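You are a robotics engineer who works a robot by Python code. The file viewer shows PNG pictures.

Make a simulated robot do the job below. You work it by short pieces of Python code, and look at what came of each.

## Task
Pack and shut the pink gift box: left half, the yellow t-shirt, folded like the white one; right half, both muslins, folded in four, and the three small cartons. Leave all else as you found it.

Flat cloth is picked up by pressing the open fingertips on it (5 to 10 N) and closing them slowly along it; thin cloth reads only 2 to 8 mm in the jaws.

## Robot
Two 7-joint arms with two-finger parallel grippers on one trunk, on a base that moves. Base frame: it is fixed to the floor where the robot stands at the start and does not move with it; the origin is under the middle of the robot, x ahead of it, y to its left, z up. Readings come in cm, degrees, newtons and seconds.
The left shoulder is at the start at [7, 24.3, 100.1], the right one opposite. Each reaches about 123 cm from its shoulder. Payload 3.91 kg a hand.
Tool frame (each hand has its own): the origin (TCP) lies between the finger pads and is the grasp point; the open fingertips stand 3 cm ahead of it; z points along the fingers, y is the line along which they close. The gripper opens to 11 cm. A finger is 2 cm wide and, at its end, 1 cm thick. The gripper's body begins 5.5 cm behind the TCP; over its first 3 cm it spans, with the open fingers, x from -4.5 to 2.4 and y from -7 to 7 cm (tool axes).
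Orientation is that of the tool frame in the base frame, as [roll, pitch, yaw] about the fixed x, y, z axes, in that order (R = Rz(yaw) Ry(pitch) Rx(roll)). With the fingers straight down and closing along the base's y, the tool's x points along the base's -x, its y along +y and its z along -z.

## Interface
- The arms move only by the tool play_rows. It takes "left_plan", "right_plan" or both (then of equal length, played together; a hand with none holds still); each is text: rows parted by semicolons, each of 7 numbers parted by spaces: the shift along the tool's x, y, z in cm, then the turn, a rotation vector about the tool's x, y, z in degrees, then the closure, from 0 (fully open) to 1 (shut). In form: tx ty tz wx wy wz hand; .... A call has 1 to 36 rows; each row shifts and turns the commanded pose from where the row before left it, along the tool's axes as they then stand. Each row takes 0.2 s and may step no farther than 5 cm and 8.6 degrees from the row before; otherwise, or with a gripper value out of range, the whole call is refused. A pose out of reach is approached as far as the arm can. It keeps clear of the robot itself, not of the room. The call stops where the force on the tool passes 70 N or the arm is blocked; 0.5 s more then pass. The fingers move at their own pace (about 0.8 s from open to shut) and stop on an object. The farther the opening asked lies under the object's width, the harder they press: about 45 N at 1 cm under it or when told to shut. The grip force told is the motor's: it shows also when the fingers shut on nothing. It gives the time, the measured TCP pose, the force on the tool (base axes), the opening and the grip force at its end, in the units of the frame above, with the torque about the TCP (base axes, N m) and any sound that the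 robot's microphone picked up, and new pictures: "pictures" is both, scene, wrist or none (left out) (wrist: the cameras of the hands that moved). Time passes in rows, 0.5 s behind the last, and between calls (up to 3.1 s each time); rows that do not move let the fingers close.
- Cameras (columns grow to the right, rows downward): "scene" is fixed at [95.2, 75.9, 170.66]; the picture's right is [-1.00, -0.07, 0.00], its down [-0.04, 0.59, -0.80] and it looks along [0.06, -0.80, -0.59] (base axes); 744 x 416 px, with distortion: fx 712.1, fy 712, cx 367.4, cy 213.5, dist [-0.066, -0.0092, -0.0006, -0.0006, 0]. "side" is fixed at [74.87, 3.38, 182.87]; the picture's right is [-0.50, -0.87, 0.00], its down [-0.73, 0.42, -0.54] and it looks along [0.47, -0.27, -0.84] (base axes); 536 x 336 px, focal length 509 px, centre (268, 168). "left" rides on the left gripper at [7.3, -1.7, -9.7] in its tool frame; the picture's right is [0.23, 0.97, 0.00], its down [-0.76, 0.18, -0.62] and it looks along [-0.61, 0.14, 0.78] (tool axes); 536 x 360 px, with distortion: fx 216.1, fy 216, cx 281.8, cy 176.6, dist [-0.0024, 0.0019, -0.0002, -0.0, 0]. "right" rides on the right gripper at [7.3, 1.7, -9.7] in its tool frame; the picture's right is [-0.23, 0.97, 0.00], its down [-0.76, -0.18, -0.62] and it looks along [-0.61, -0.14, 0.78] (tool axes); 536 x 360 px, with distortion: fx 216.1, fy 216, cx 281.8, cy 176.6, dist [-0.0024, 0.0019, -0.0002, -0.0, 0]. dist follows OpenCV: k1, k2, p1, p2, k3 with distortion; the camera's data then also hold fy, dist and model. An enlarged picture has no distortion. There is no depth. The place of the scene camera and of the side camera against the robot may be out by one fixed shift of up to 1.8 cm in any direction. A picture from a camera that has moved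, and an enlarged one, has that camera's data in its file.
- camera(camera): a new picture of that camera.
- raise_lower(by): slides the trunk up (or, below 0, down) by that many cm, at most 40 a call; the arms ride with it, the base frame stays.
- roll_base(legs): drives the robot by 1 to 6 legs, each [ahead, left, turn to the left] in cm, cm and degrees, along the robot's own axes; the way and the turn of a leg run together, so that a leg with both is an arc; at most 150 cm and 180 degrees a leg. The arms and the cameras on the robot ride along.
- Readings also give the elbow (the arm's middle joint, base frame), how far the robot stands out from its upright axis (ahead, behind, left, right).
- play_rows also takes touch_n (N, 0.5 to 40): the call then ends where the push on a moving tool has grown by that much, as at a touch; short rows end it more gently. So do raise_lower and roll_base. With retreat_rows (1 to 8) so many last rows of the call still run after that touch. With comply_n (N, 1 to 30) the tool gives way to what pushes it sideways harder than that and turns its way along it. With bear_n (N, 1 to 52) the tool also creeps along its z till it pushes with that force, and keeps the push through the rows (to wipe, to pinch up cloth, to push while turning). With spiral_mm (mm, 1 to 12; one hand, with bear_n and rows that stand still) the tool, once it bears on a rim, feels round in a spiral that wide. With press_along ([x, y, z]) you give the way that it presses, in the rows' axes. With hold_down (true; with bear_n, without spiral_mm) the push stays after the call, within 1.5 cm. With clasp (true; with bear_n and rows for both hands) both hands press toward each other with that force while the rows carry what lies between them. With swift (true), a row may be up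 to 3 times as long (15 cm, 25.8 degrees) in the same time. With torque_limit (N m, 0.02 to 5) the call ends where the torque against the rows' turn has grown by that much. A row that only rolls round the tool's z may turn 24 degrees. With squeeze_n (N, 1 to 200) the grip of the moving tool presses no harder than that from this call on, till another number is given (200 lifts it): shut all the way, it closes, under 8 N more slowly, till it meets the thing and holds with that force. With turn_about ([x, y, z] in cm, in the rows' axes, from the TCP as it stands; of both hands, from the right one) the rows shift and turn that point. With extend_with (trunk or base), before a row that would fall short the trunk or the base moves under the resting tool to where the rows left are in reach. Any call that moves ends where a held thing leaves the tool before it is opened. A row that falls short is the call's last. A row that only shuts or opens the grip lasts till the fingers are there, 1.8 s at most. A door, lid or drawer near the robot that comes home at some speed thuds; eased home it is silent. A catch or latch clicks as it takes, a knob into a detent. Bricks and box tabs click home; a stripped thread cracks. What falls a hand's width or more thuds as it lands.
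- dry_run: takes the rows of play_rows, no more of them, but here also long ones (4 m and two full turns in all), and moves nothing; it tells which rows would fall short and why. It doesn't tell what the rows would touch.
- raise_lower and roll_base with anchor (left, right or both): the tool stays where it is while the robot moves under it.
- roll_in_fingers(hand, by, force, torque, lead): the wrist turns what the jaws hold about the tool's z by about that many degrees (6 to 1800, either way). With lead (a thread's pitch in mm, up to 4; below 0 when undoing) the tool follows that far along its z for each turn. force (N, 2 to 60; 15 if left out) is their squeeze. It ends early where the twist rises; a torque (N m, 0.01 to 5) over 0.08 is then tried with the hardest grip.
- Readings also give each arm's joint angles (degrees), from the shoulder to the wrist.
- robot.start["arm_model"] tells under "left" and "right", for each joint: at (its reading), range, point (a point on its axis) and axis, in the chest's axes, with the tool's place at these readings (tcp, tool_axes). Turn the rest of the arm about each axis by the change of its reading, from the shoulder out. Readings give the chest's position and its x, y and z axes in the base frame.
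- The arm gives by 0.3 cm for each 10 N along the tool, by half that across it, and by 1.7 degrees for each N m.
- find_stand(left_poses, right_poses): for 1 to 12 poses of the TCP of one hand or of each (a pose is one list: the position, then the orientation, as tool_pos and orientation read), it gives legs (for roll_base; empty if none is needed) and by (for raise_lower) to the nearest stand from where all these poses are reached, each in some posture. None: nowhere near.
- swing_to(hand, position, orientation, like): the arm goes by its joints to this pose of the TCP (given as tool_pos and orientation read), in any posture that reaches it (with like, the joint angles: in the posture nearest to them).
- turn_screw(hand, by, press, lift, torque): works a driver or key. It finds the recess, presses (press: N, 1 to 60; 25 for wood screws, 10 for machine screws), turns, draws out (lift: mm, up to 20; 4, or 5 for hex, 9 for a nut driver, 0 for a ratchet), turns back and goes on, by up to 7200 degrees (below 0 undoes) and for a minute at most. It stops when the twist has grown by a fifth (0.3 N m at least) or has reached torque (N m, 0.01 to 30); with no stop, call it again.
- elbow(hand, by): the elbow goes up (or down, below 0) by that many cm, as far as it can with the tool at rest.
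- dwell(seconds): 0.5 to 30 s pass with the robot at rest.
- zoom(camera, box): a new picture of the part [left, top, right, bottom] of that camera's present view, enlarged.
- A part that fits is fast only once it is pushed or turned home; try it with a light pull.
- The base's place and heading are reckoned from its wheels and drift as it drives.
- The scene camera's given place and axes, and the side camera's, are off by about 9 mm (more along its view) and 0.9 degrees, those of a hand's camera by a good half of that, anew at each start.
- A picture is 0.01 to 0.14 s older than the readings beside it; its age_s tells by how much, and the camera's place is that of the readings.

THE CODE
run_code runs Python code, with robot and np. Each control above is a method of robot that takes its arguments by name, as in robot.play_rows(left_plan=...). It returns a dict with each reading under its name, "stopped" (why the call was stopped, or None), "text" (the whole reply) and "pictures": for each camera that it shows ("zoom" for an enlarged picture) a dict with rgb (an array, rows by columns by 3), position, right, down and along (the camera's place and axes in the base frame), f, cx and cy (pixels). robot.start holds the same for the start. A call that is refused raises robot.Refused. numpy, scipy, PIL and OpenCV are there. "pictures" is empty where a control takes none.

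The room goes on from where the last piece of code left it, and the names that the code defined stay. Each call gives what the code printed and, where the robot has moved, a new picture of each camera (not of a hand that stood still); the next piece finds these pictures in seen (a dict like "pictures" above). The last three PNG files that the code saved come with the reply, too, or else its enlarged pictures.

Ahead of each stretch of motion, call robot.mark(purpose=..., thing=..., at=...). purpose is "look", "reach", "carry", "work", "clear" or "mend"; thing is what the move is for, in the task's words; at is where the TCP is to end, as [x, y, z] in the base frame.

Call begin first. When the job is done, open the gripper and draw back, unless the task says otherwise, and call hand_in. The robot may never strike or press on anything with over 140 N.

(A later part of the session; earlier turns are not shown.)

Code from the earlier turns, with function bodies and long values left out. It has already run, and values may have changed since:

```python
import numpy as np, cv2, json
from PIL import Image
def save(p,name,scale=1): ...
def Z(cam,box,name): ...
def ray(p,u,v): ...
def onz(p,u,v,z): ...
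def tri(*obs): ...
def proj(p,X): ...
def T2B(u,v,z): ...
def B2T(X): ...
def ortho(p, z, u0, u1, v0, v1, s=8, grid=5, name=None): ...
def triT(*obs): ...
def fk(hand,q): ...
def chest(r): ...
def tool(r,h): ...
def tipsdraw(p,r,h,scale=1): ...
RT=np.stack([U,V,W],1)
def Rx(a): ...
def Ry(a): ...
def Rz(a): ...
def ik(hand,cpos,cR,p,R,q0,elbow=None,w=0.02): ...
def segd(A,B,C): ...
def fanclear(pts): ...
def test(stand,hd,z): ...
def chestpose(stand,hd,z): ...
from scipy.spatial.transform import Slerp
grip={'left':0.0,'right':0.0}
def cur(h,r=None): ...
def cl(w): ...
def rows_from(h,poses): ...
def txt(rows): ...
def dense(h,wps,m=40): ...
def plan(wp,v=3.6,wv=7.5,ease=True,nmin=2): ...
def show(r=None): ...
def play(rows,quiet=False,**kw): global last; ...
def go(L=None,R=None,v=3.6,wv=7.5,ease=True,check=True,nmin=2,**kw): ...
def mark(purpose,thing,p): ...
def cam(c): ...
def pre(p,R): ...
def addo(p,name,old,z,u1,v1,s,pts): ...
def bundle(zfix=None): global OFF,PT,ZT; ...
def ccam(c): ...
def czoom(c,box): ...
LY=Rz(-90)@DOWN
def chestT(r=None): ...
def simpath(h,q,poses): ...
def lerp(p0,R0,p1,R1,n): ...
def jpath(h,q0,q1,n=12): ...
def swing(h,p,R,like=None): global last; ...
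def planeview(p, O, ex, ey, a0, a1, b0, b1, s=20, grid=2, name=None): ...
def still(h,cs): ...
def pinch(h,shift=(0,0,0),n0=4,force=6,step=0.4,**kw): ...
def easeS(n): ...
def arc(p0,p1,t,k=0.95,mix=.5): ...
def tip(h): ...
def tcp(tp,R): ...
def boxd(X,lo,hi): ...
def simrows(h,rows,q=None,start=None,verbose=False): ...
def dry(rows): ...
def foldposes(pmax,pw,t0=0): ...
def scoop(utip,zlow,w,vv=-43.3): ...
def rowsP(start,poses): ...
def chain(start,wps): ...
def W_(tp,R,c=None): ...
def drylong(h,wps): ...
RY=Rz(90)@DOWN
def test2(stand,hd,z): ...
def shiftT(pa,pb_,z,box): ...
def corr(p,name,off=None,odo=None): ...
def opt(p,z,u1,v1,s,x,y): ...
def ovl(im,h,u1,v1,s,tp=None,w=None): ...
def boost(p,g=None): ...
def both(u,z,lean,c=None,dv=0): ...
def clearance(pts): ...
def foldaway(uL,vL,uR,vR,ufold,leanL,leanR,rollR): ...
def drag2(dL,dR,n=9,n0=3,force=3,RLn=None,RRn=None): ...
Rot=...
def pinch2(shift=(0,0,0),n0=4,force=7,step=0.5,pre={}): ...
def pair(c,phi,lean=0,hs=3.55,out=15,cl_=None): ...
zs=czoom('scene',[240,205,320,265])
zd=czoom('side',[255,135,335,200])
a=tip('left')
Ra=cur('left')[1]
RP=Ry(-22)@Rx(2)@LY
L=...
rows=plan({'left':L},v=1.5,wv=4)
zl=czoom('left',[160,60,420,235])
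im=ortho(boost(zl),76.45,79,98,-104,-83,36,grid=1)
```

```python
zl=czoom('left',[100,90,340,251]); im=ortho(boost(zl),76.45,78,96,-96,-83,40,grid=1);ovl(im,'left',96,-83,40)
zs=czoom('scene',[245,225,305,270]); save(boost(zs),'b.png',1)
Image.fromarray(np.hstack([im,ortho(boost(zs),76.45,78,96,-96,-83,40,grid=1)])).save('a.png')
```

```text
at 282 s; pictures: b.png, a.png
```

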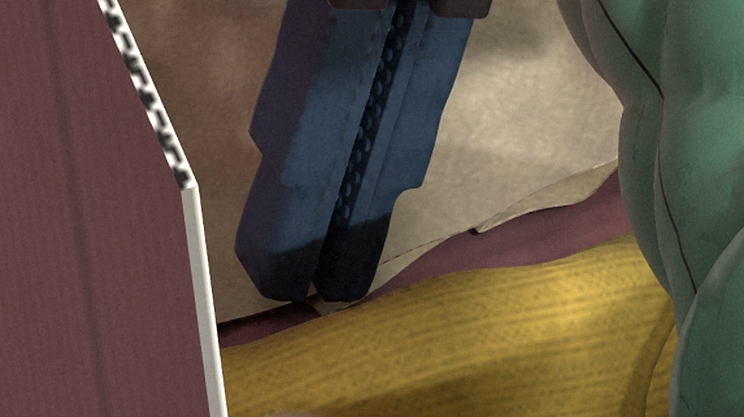

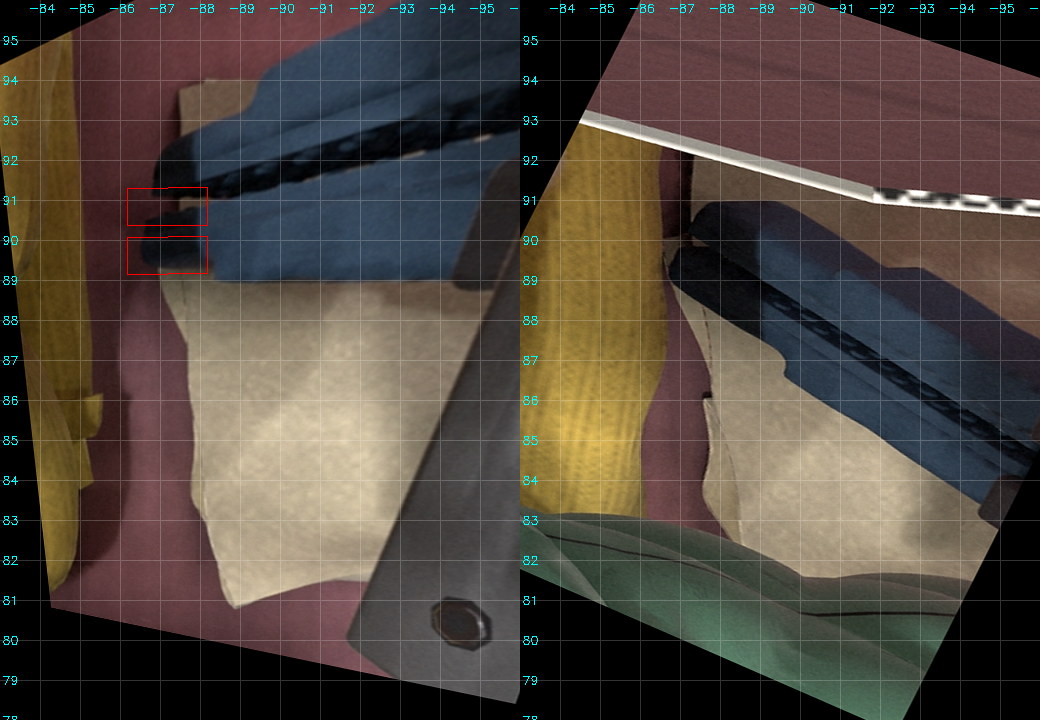

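```python
p,R=cur('left');t0=np.array([89.85,-86.52,77.15]);Rn=Ry(-27)@Rx(2)@LY
sl=Slerp([0,1],Rot.from_matrix([RP,Rn]))
poses=[(tcp((tip('left')+t0)/2+[0,0,.15],RP),RP,grip['left'])]+[(tcp(t0,RP),RP,grip['left'])]*4
for k in range(1,9):
    f=k/8;f=f*f*(3-2*f)*.5+.5*f;Rk=sl(f).as_matrix();poses.append((tcp(t0+np.array([4.5,-.4,0.05])*f,Rk),Rk,grip['left']))
rows={'left':rows_from('left',poses)};assert dry(rows)
mark('mend','beige muslin',poses[-1][0])
play(rows,bear_n=2.5)
zl=czoom('left',[80,90,340,265]); im=ortho(boost(zl),76.45,78,99,-96,-83,36,grid=1);ovl(im,'left',99,-83,36)
zs=czoom('scene',[235,220,305,270]); save(boost(zs),'b.png',1)
Image.fromarray(np.hstack([im,ortho(boost(zs),76.45,78,99,-96,-83,36,grid=1)])).save('a.png')
```

```text
13 rows: every row is in reach
left clear (6.0, 'lid') err 0.0 end q [ 47.   0. -85.  74.  21. -90.  12.] elb [ 90. -39. 106.]
left uvz [ 93.14 -87.05  79.57] z [ 0.45  0.03 -0.89] x [-0.01  1.    0.03] F [ 0.1 -0.3  0.2] w 0.3 gf 0.1 elb [ 90. -38. 105.] q [ 47.   1. -84.  75.  20. -90.  12.]
right uvz [ 83.82 -98.56  80.6 ] z [ 0.19  0.26 -0.95] x [ 0.05 -0.96 -0.26] F [ 0.3 -0.2  1.2] w 0.3 gf 11.9 elb [  45. -115.  133.] q [  77.   56. -122.   98.   90.  -34.  -79.]
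t: 284.9 | left joints allow a turn about the tool's z of: [210.0, -130.0] | stopped: None
at 285 s; pictures: scene, left, side, b.png, a.png
```

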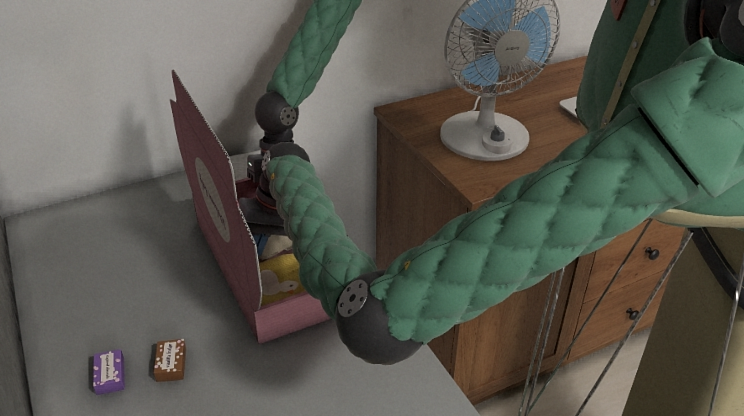

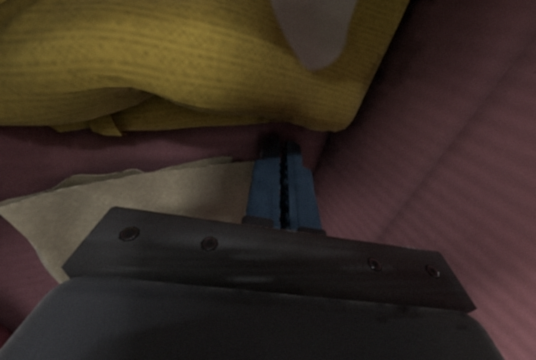

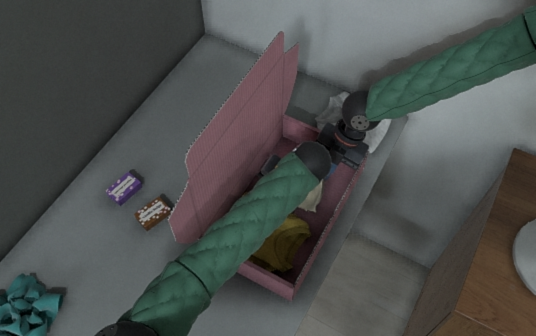

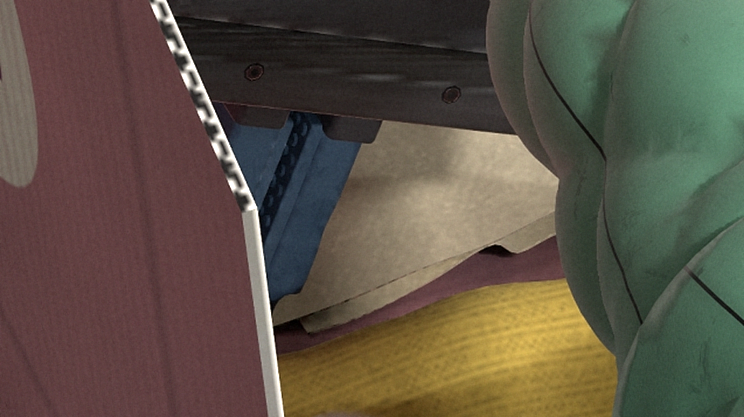

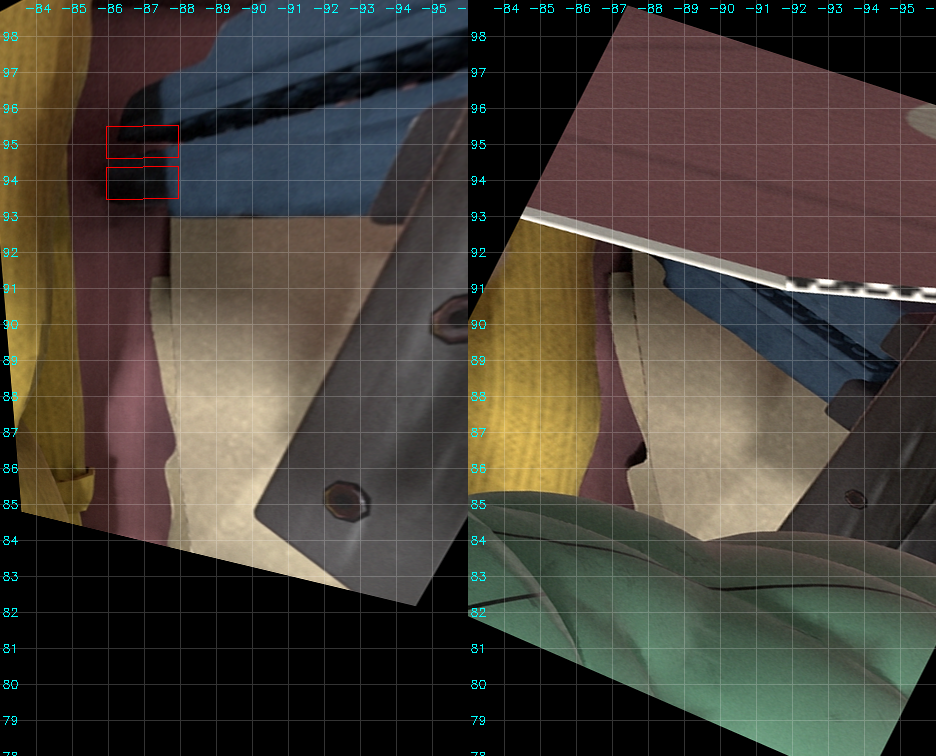

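```python
a=tip('left');Ra=cur('left')[1];b=tip('right');Rb=cur('right')[1]
L=[W_(a+[-.3,0,.8],Ra),W_(a+[-1.2,.2,2.6],Ra),W_(a+[-2.5,1,6],Ra),W_((88,-78,90),Ry(-15)@Rx(-10)@LY),W_((86,-58,96),Ry(-5)@Rx(-15)@LY)]
R=[W_(b+[-1.2,0,-.2],Rb,cl(1.8)),W_(b+[-3.0,0,-.1],Ry(3)@Rb,cl(1.8)),W_(b+[-2.6,0,2],Ry(3)@Rb,cl(1.8)),W_((83.5,-94,88),Ry(-8)@Rx(12)@RY,cl(1.8)),W_((82,-78,96),Ry(-8)@Rx(15)@RY,cl(1.8))]
r1=plan({'left':L[:3],'right':R[:3]},v=1.5,wv=4)
r1['right']=np.vstack([[[0,0,0,0,0,0,cl(1.8)]]*2,r1['right']]);r1['left']=np.vstack([[[0,0,0,0,0,0,grip['left']]]*2,r1['left']])
assert dry(r1)
mark('clear','beige muslin',R[2][0])
play(r1)
zl=czoom('left',[60,60,420,302]);zr=czoom('right',[100,40,460,282])
Image.fromarray(np.hstack([ortho(boost(zl),76.6,76,100,-106,-82,22,grid=2),ortho(boost(zr),76.6,76,100,-106,-82,22,grid=2)])).save('a.png')
s=ccam('side');print(proj(s,(RT@np.array([124,-38,77]))[None]))
save(boost(czoom('side',[0,250,137,336])),'b.png',2)
```

```text
9 rows: every row is in reach
left clear (6.0, 'lid') err 0.0 end q [ 48.   2. -83.  83.  22. -97.  13.] elb [ 91. -38. 106.]
right clear (4.2, 'wall') err 0.0 end q [  79.   58. -123.  100.   91.  -37.  -80.] elb [  43. -116.  134.]
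left uvz [ 90.63 -86.1   85.55] z [ 0.45  0.03 -0.89] x [-0.01  1.    0.03] F [0.6 0.2 0.1] w 0.3 gf 0.2 elb [ 91. -37. 106.] q [ 48.   2. -83.  84.  21. -98.  13.]
right uvz [ 81.37 -98.56  82.57] z [ 0.13  0.26 -0.96] x [ 0.04 -0.97 -0.26] F [-0.1 -0.1 -0.1] w 1.8 gf 0.0 elb [  43. -115.  134.] q [  80.   58. -124.  101.   89.  -37.  -78.]
t: 287.4 | left joints allow a turn about the tool's z of: [220.0, -130.0] | right joints allow a turn about the tool's z of: [250.0, -90.0] | stopped: None
[[ 24.02924497 309.83598732]]
at 287 s; pictures: scene, right, left, side, a.png, b.png
```

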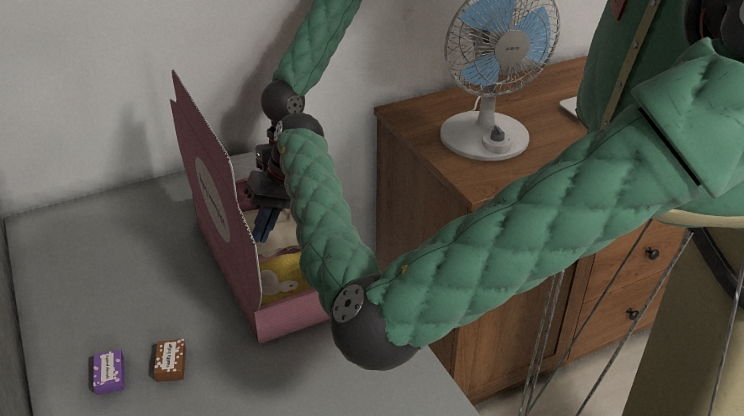

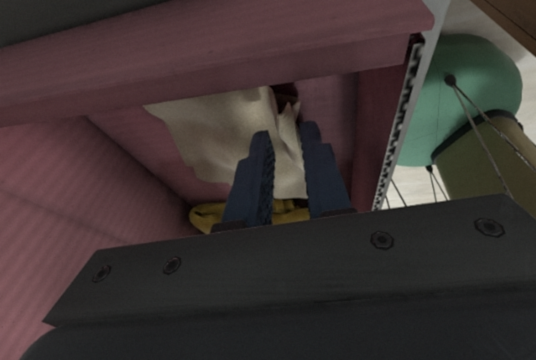

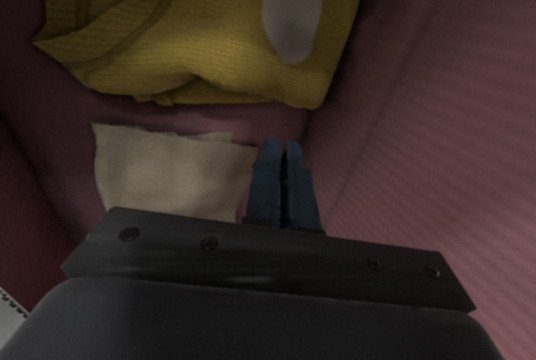

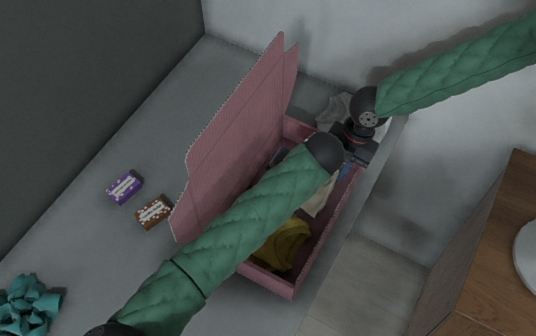

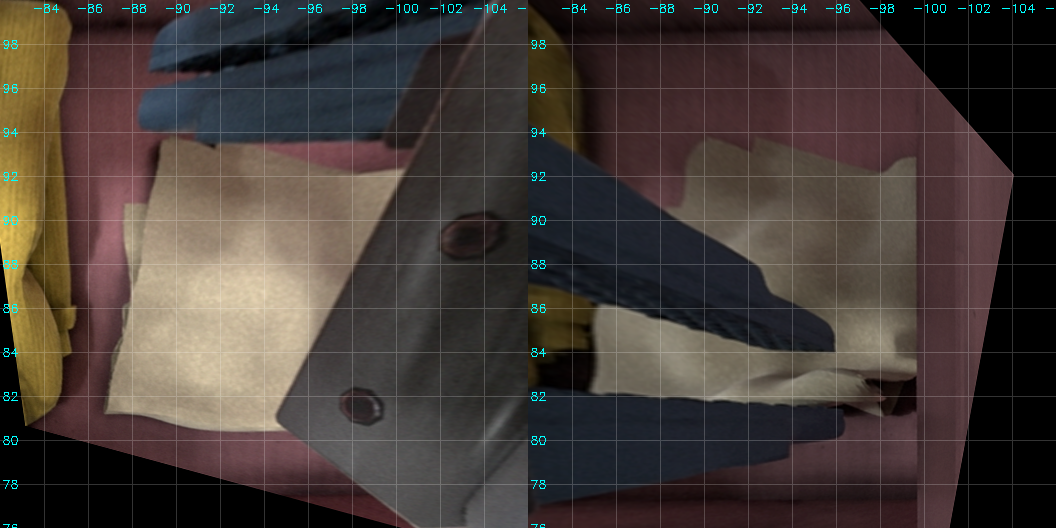

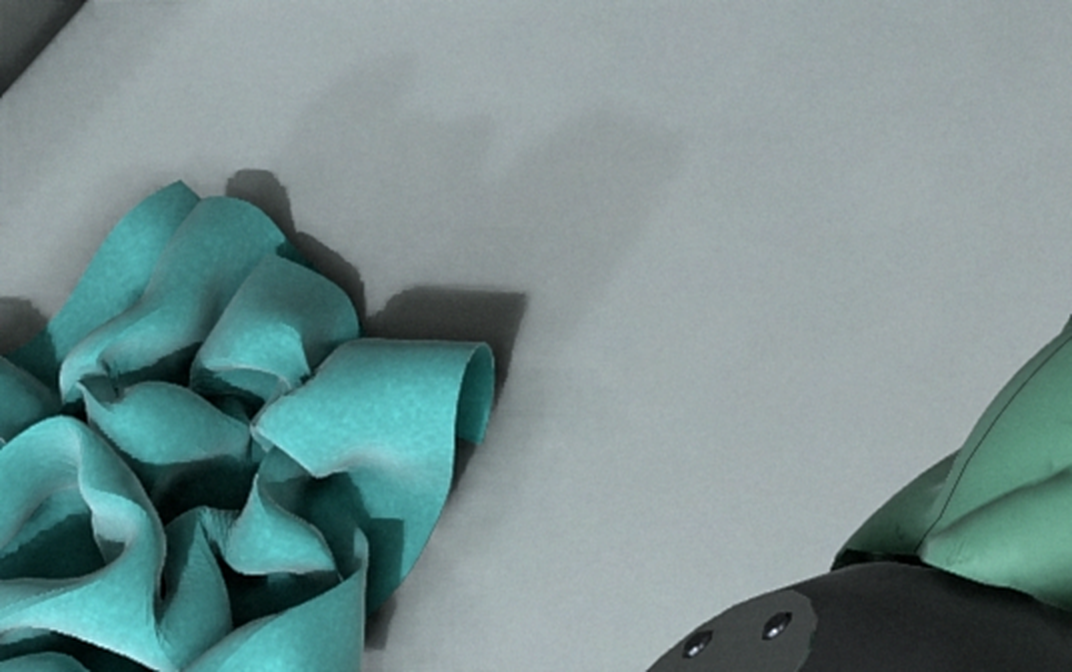

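```python
zr=czoom('right',[210,70,350,164]);save(boost(zr),'a.png',2)
save(boost(czoom('side',[295,150,375,215])),'b.png',2)
print(tip('right'))
```

```text
[ 81.77570008 -97.78247429  79.69990997]
at 287 s; pictures: a.png, b.png
```

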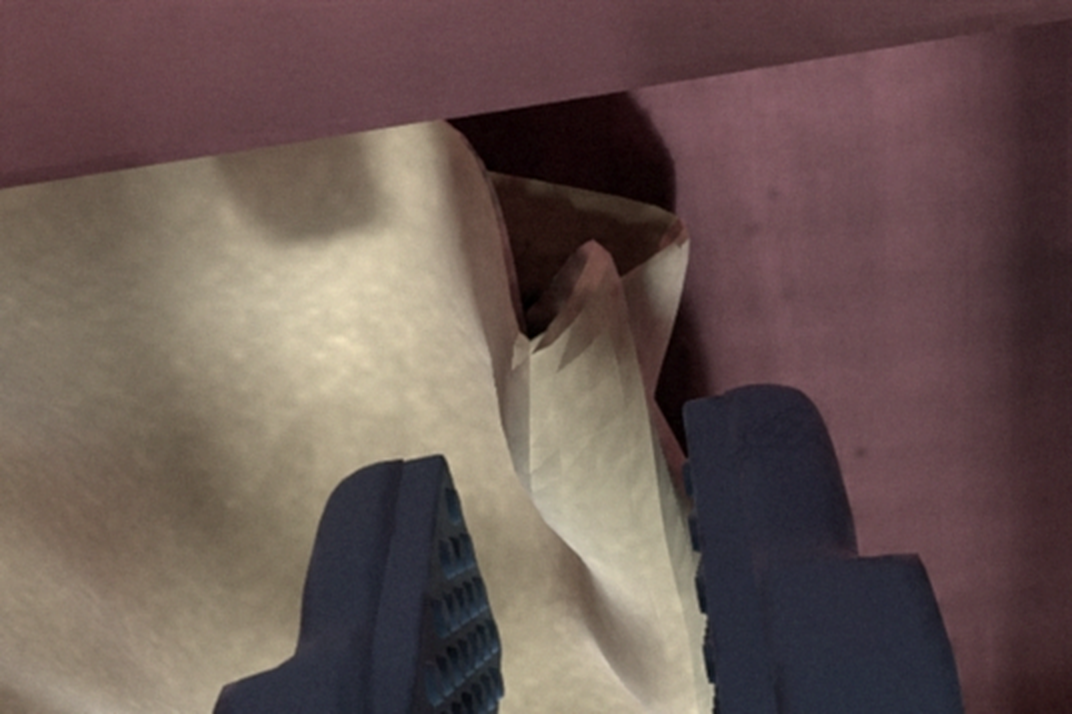

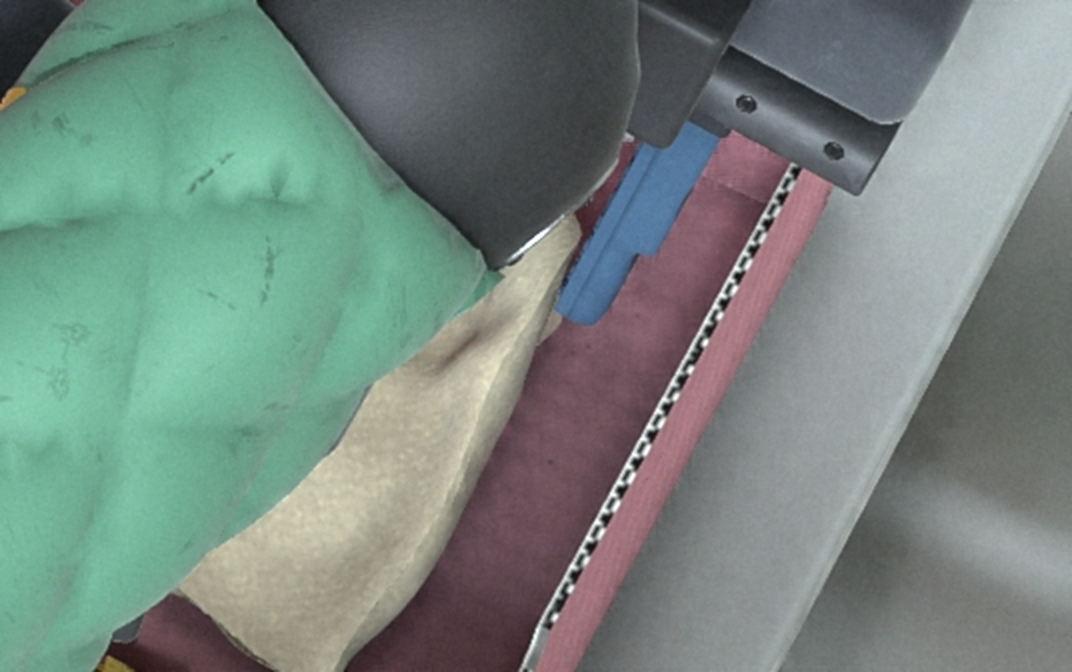

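```python
a=tip('left');Ra=cur('left')[1];b=tip('right');Rb=cur('right')[1]
RH=Ry(-12)@Rx(-8)@LY
L=[W_((89.5,-82,90),Ry(-22)@Rx(-3)@LY,cl(3)),W_((87.5,-68,94),Ry(-15)@Rx(-8)@LY,cl(3)),W_((90,-50,95),RH,cl(3)),W_((104,-38,94),RH,cl(3)),W_((120,-33,90),RH,cl(3))]
R=[W_((82.3,-97,87),Rb),W_((83,-90,93),Ry(-6)@Rx(15)@RY),W_((84,-78,95),Rx(22)@RY),W_((85,-67,96),Rx(32)@RY),W_((86,-58,96),Rx(42)@RY)]
rows=plan({'left':L,'right':R},v=4.2,wv=6)
assert dry(rows)
mark('reach','teal muslin',L[-1][0])
play(rows)
zl=czoom('left',[130,30,440,238]);save(boost(zl),'a.png',2)
ortho(boost(zl),76.6,108,137,-50,-19,30,grid=2,name='b.png')
save(boost(czoom('side',[220,100,380,220])),'c.png',2)
```

```text
21 rows: every row is in reach
left clear (6.4, 'bottles') err 0.0 end q [ 41.  61. -62. 106.  56. -69. -22.] elb [ 93.  14. 121.]
right clear (3.4, 'wall') err 0.0 end q [  78.   40. -112.  118.  103.  -37.  -55.] elb [  59. -110.  132.]
left uvz [119.26 -32.53  92.91] z [ 0.21 -0.14 -0.97] x [ 0.03  0.99 -0.14] F [-0.2 -0.1  0. ] w 3.0 gf 0.2 elb [ 92.  14. 121.] q [ 41.  61. -62. 107.  55. -69. -21.]
right uvz [ 86.   -60.06  98.24] z [-0.    0.67 -0.74] x [ 0.   -0.74 -0.67] F [-0.   0.1  0. ] w 1.8 gf 0.1 elb [  58. -110.  132.] q [  79.   41. -113.  119.  102.  -36.  -55.]
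t: 292.8 | left joints allow a turn about the tool's z of: [160.0, -260.0] | right joints allow a turn about the tool's z of: [270.0, -120.0] | stopped: None
at 293 s; pictures: scene, right, left, side, a.png, b.png, c.png
```

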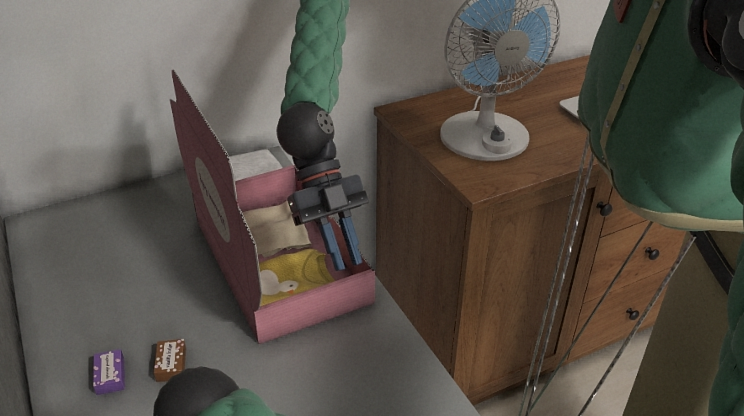

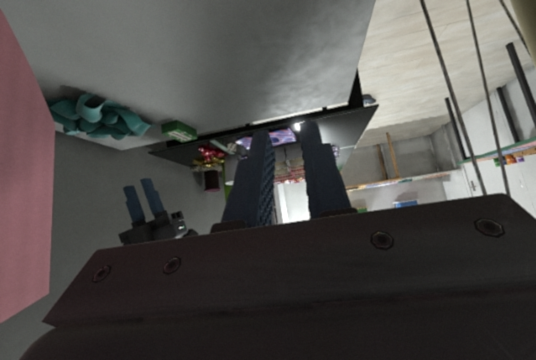

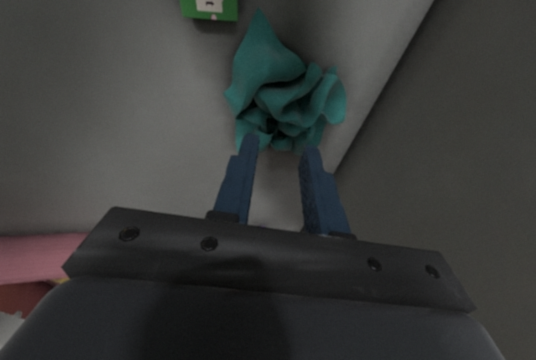

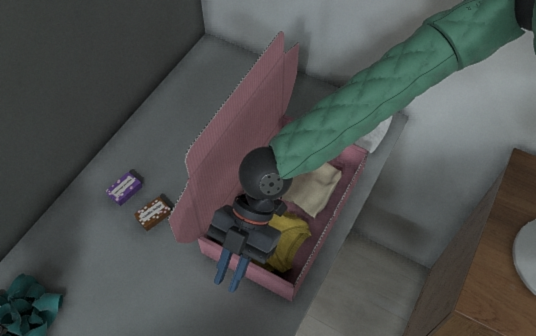

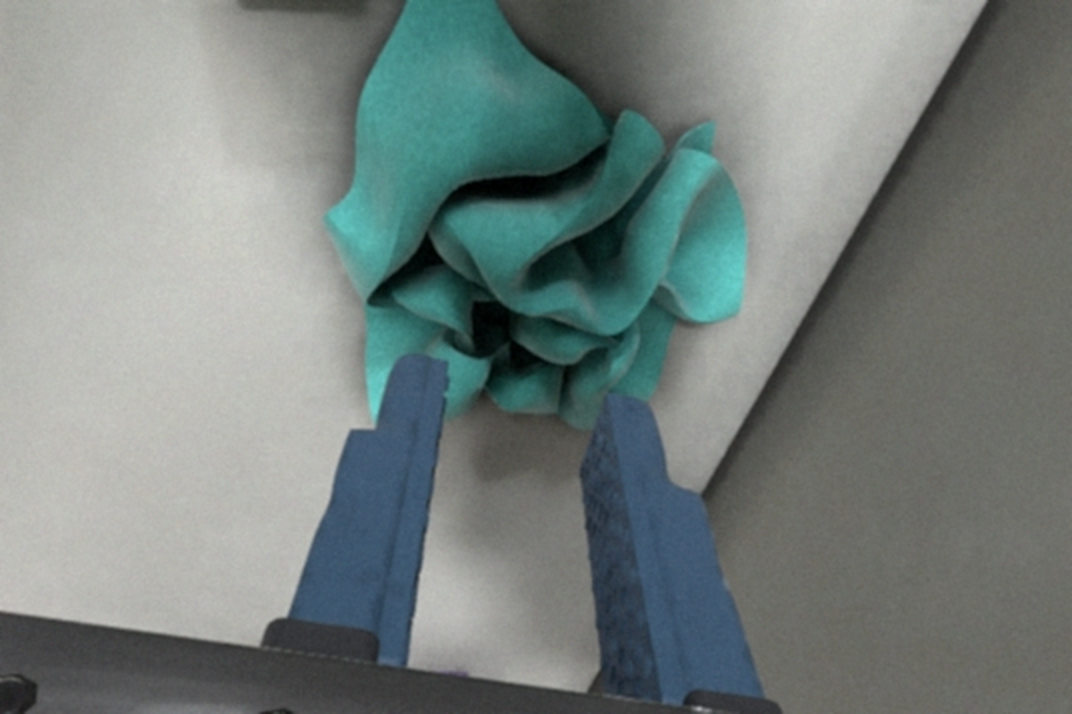

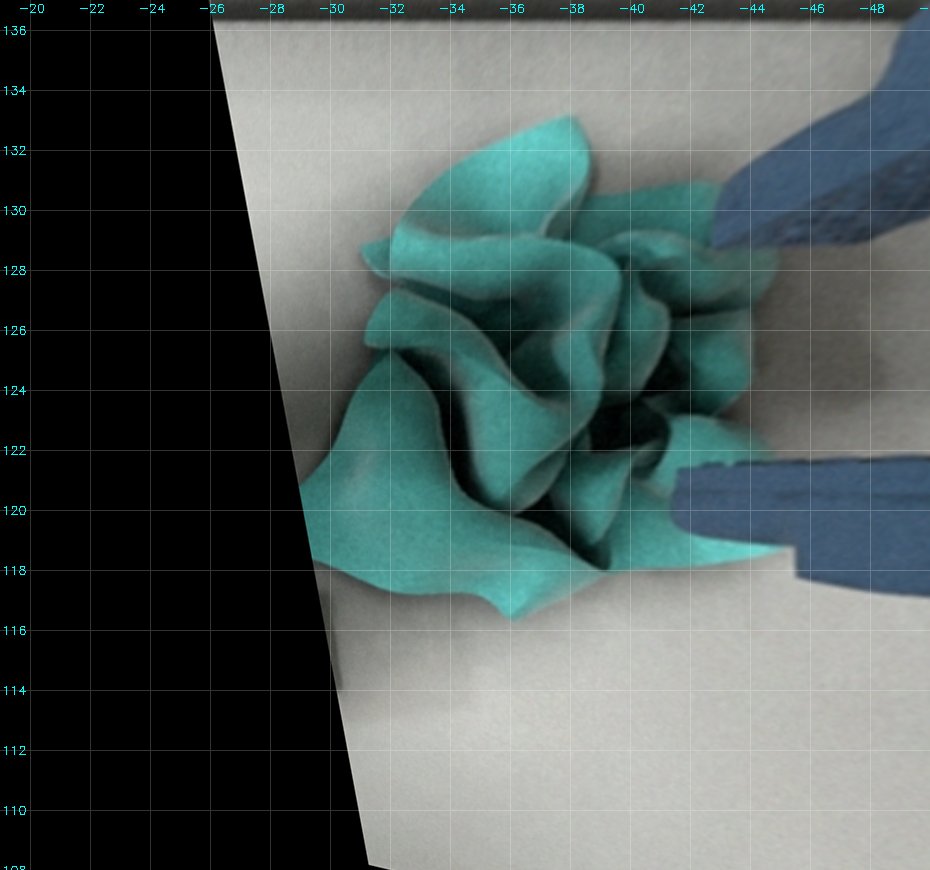

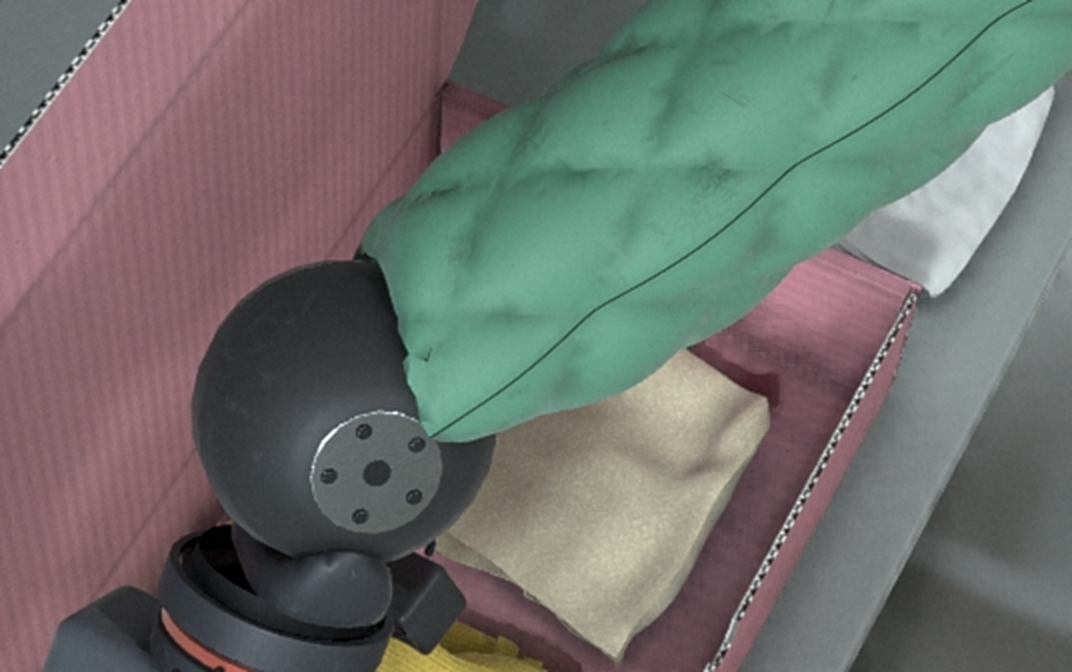

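```python
zl=czoom('left',[170,0,350,121]);save(boost(zl),'a.png',2)
zr=czoom('right',[100,95,205,165]);save(boost(zr),'b.png',2)
ortho(boost(zl),76.4,108,132,-42,-20,36,grid=1,name='c.png')
```

```text
at 293 s; pictures: a.png, b.png, c.png
```

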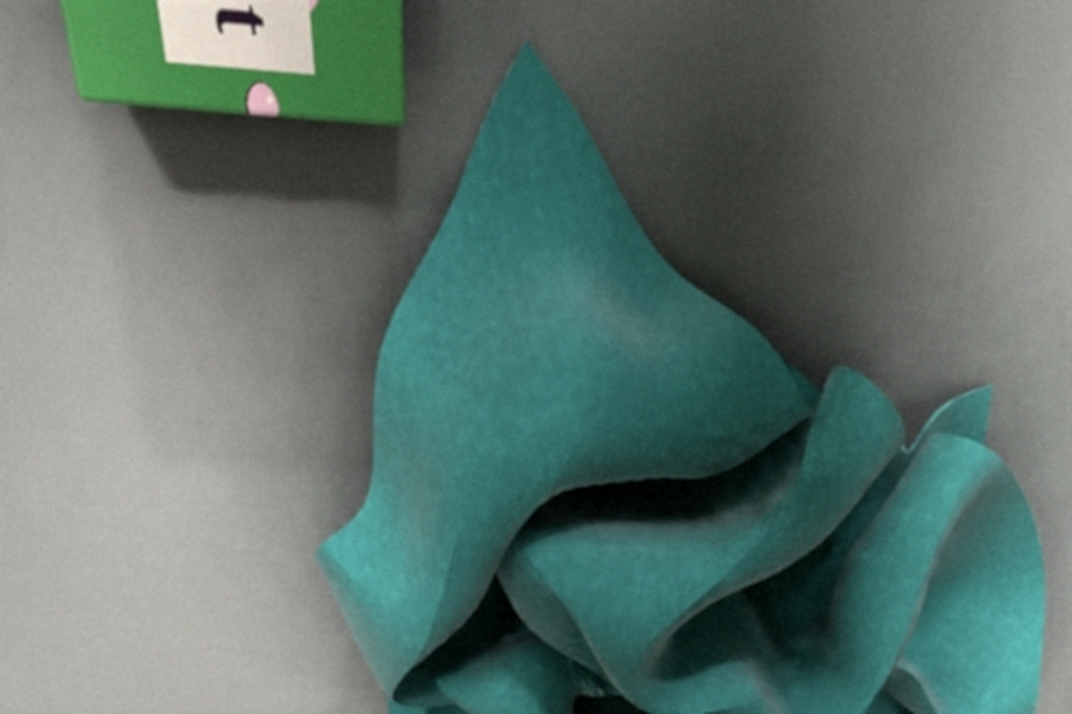

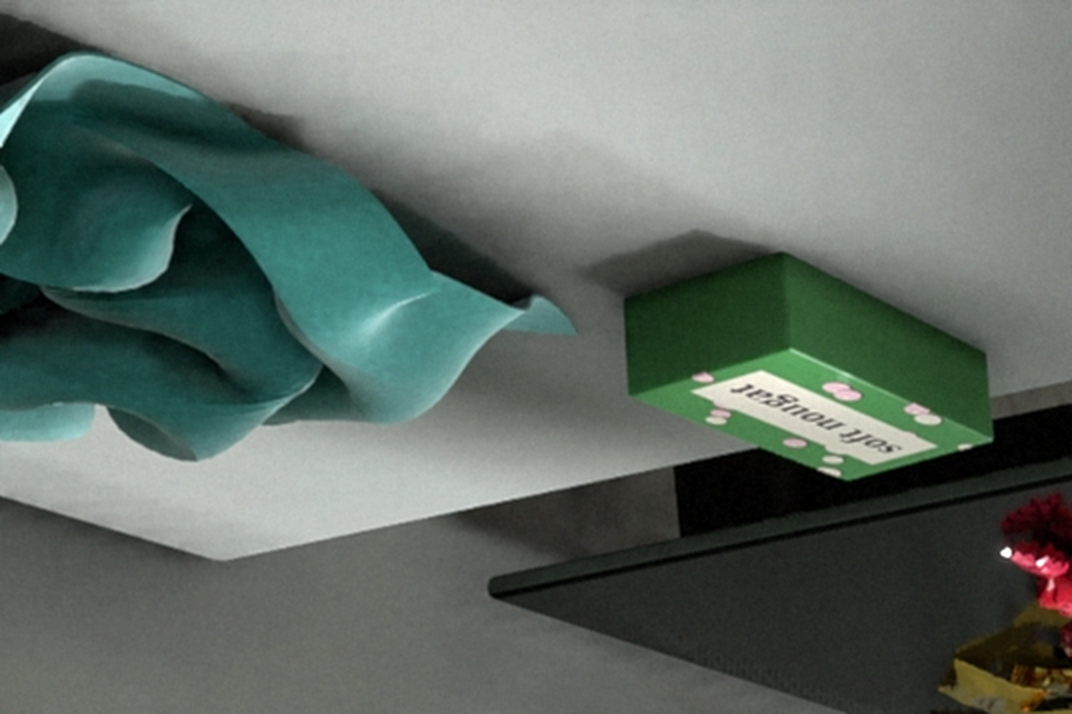

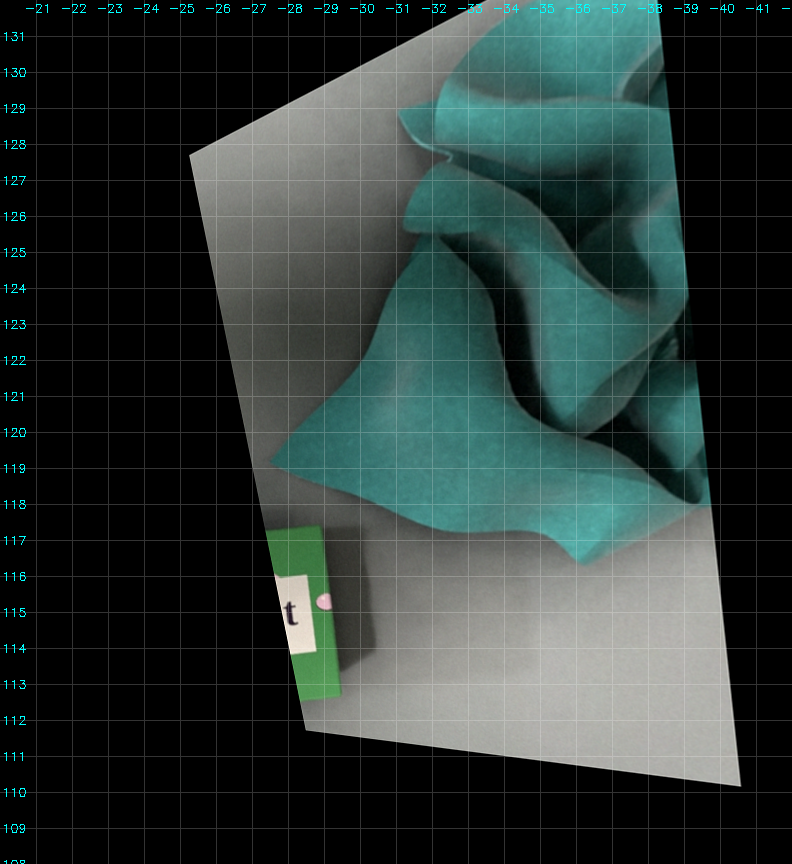

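```python
print(triT((zl,529/2,42/2),(zr,520/2,315/2)));print(triT((zl,529/2,42/2),(zr,577/2,333/2)))
print('carton',triT((zl,402/2,124/2),(zr,631/2,395/2)),triT((zl,82/2,98/2),(zr,790/2,349/2)))
print('kink',triT((zl,318/2,550/2),(zr,310/2,152/2)),triT((zl,375/2,400/2),(zr,428/2,268/2)))
RC=Rx(-4)@LY
L=[W_((120.4,-31.2,83),RC,cl(2.7)),W_((120.3,-30.7,79.2),RC,cl(2.7))]
rows=plan({'left':L},v=2.5);print(dry(rows))
```

```text
(array([119.7, -27.9,  75.5]), [0.43, 0.43])
(array([119.2, -27.5,  76. ]), [0.08, 0.08])
carton (array([117.2, -28.4,  78.3]), [0.09, 0.09]) (array([112.9, -29. ,  78.3]), [0.09, 0.09])
kink (array([116.8, -36.6,  76.3]), [0.51, 0.51]) (array([117.5, -33.1,  77.1]), [0.37, 0.37])
7 rows: every row is in reach
left clear (2.8, 'bottles') err 0.0 end q [ 39.  55. -64.  92.  63. -71. -31.] elb [ 94.  10. 117.]
True
at 293 s; pictures: scene, side
```

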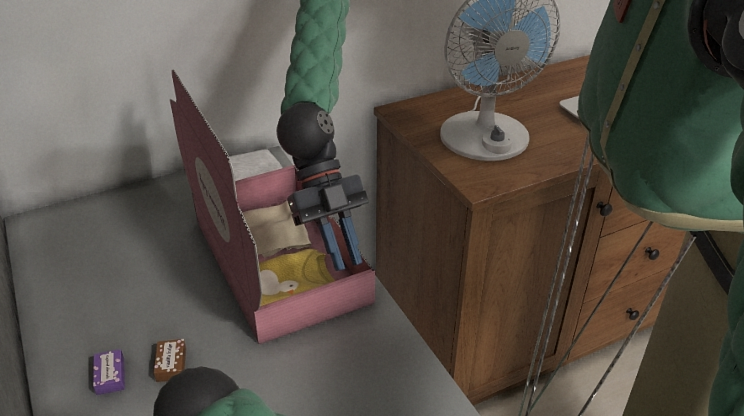

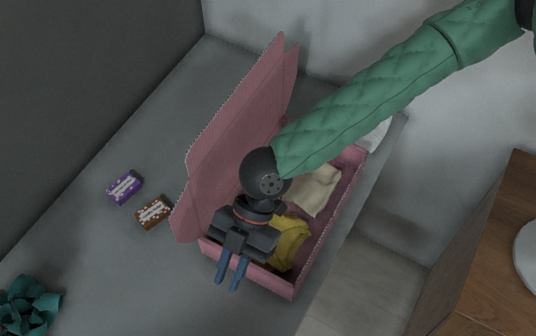

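```python
L=[W_((120.3,-31.3,83),RC,cl(2.6)),W_((120.1,-30.7,77.4),RC,cl(2.6))]
mark('reach','teal muslin',L[-1][0])
go(L=L,v=2.5)
zl=czoom('left',[170,40,400,194]);save(boost(zl),'a.png',2)
im=ortho(boost(zl),76.5,112,128,-38,-24,50,grid=1);ovl(im,'left',128,-24,50);Image.fromarray(im).save('b.png')
```

```text
8 rows: every row is in reach
left clear (2.0, 'bottles') err 0.0 end q [ 39.  54. -65.  91.  63. -69. -31.] elb [ 94.  10. 116.]
left uvz [120.04 -30.44  80.4 ] z [-0.   -0.07 -1.  ] x [ 0.    1.   -0.07] F [ 0.3 -0.4  0.3] w 2.61 gf 0.1 elb [ 93.  10. 117.] q [ 39.  55. -65.  92.  63. -69. -31.]
right uvz [ 86.   -60.05  98.26] z [-0.    0.67 -0.74] x [ 0.   -0.74 -0.67] F [-0.   0.1  0.1] w 1.8 gf 0.0 elb [  58. -110.  132.] q [  79.   41. -113.  119.  102.  -36.  -54.]
t: 294.9 | left joints allow a turn about the tool's z of: [140.0, -260.0] | stopped: None
at 295 s; pictures: scene, left, side, a.png, b.png
```

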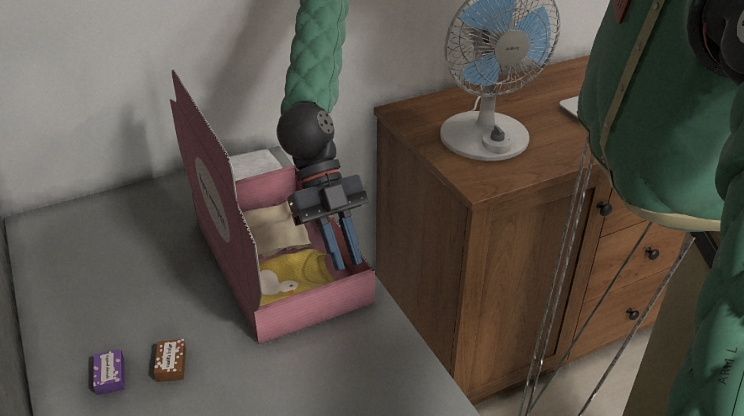

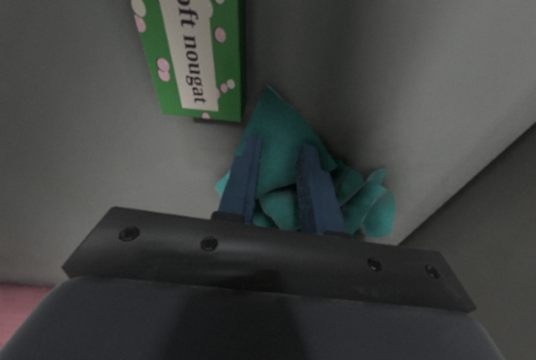

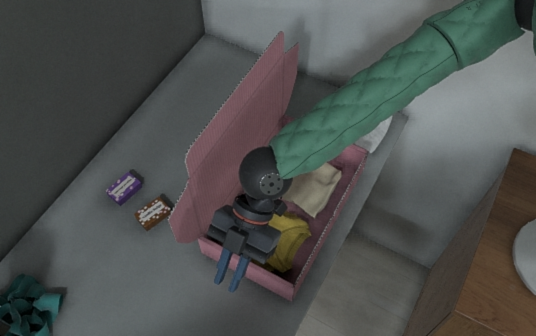

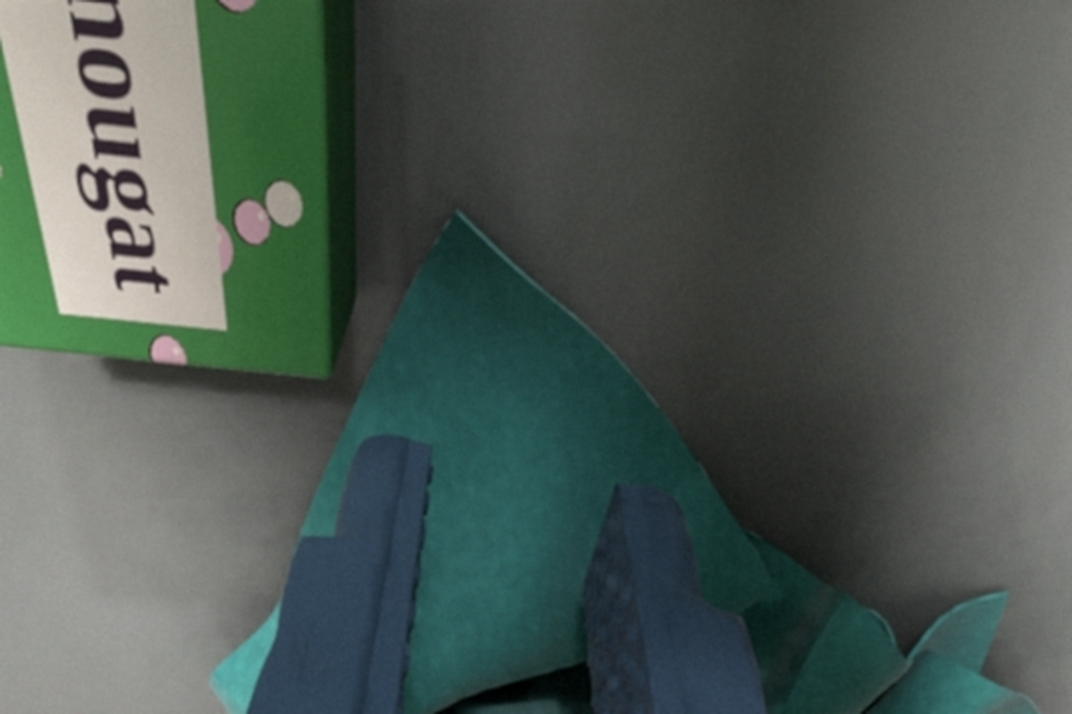

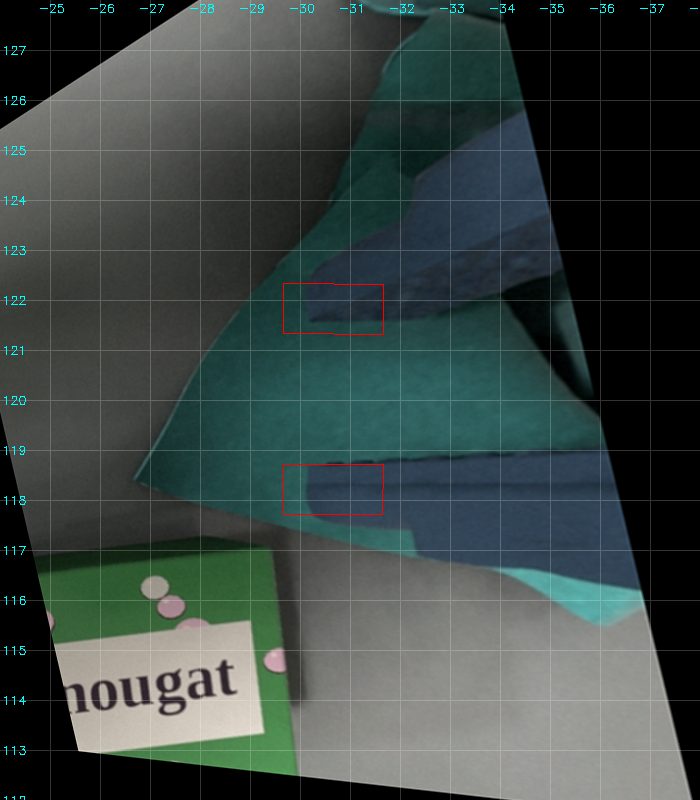

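```python
def pinch(h,shift=(0,0,0),n0=4,force=6,step=0.4,pre=(0,0,0),**kw):
    p,R=cur(h);w0=11*(1-grip[h]);ws=list(np.arange(w0-step,0.65,-step))+[0];p=p+np.array(pre,float)
    poses=[(p,R,grip[h])]*n0+[(p+np.array(shift)*(w0-max(w,.4))/(w0-.4),R,cl(w)) for w in ws];poses+=[poses[-1]]*2
    return play({h:rows_from(h,poses)},bear_n=force,**kw)
mark('reach','teal muslin',(120.6,-30.1,79.2))
pinch('left',(0.8,0,0),n0=5,pre=(-.1,.4,-.5))
zl=czoom('left',[170,40,400,194]);save(boost(zl),'a.png',2)
```

```text
left uvz [120.77 -30.13  79.19] z [-0.   -0.06 -1.  ] x [-0.    1.   -0.06] F [ 0.2 -0.7  4.3] w 0.21 gf 6.6 elb [ 93.  10. 116.] q [ 39.  54. -65.  90.  63. -68. -32.]
right uvz [ 85.99 -60.07  98.33] z [-0.01  0.67 -0.74] x [ 0.   -0.74 -0.67] F [-0.3  0.1  0. ] w 1.8 gf 0.1 elb [  58. -110.  132.] q [  79.   41. -113.  119.  102.  -36.  -54.]
t: 297.5 | left joints allow a turn about the tool's z of: [140.0, -260.0] | stopped: None
at 298 s; pictures: scene, left, side, a.png
```

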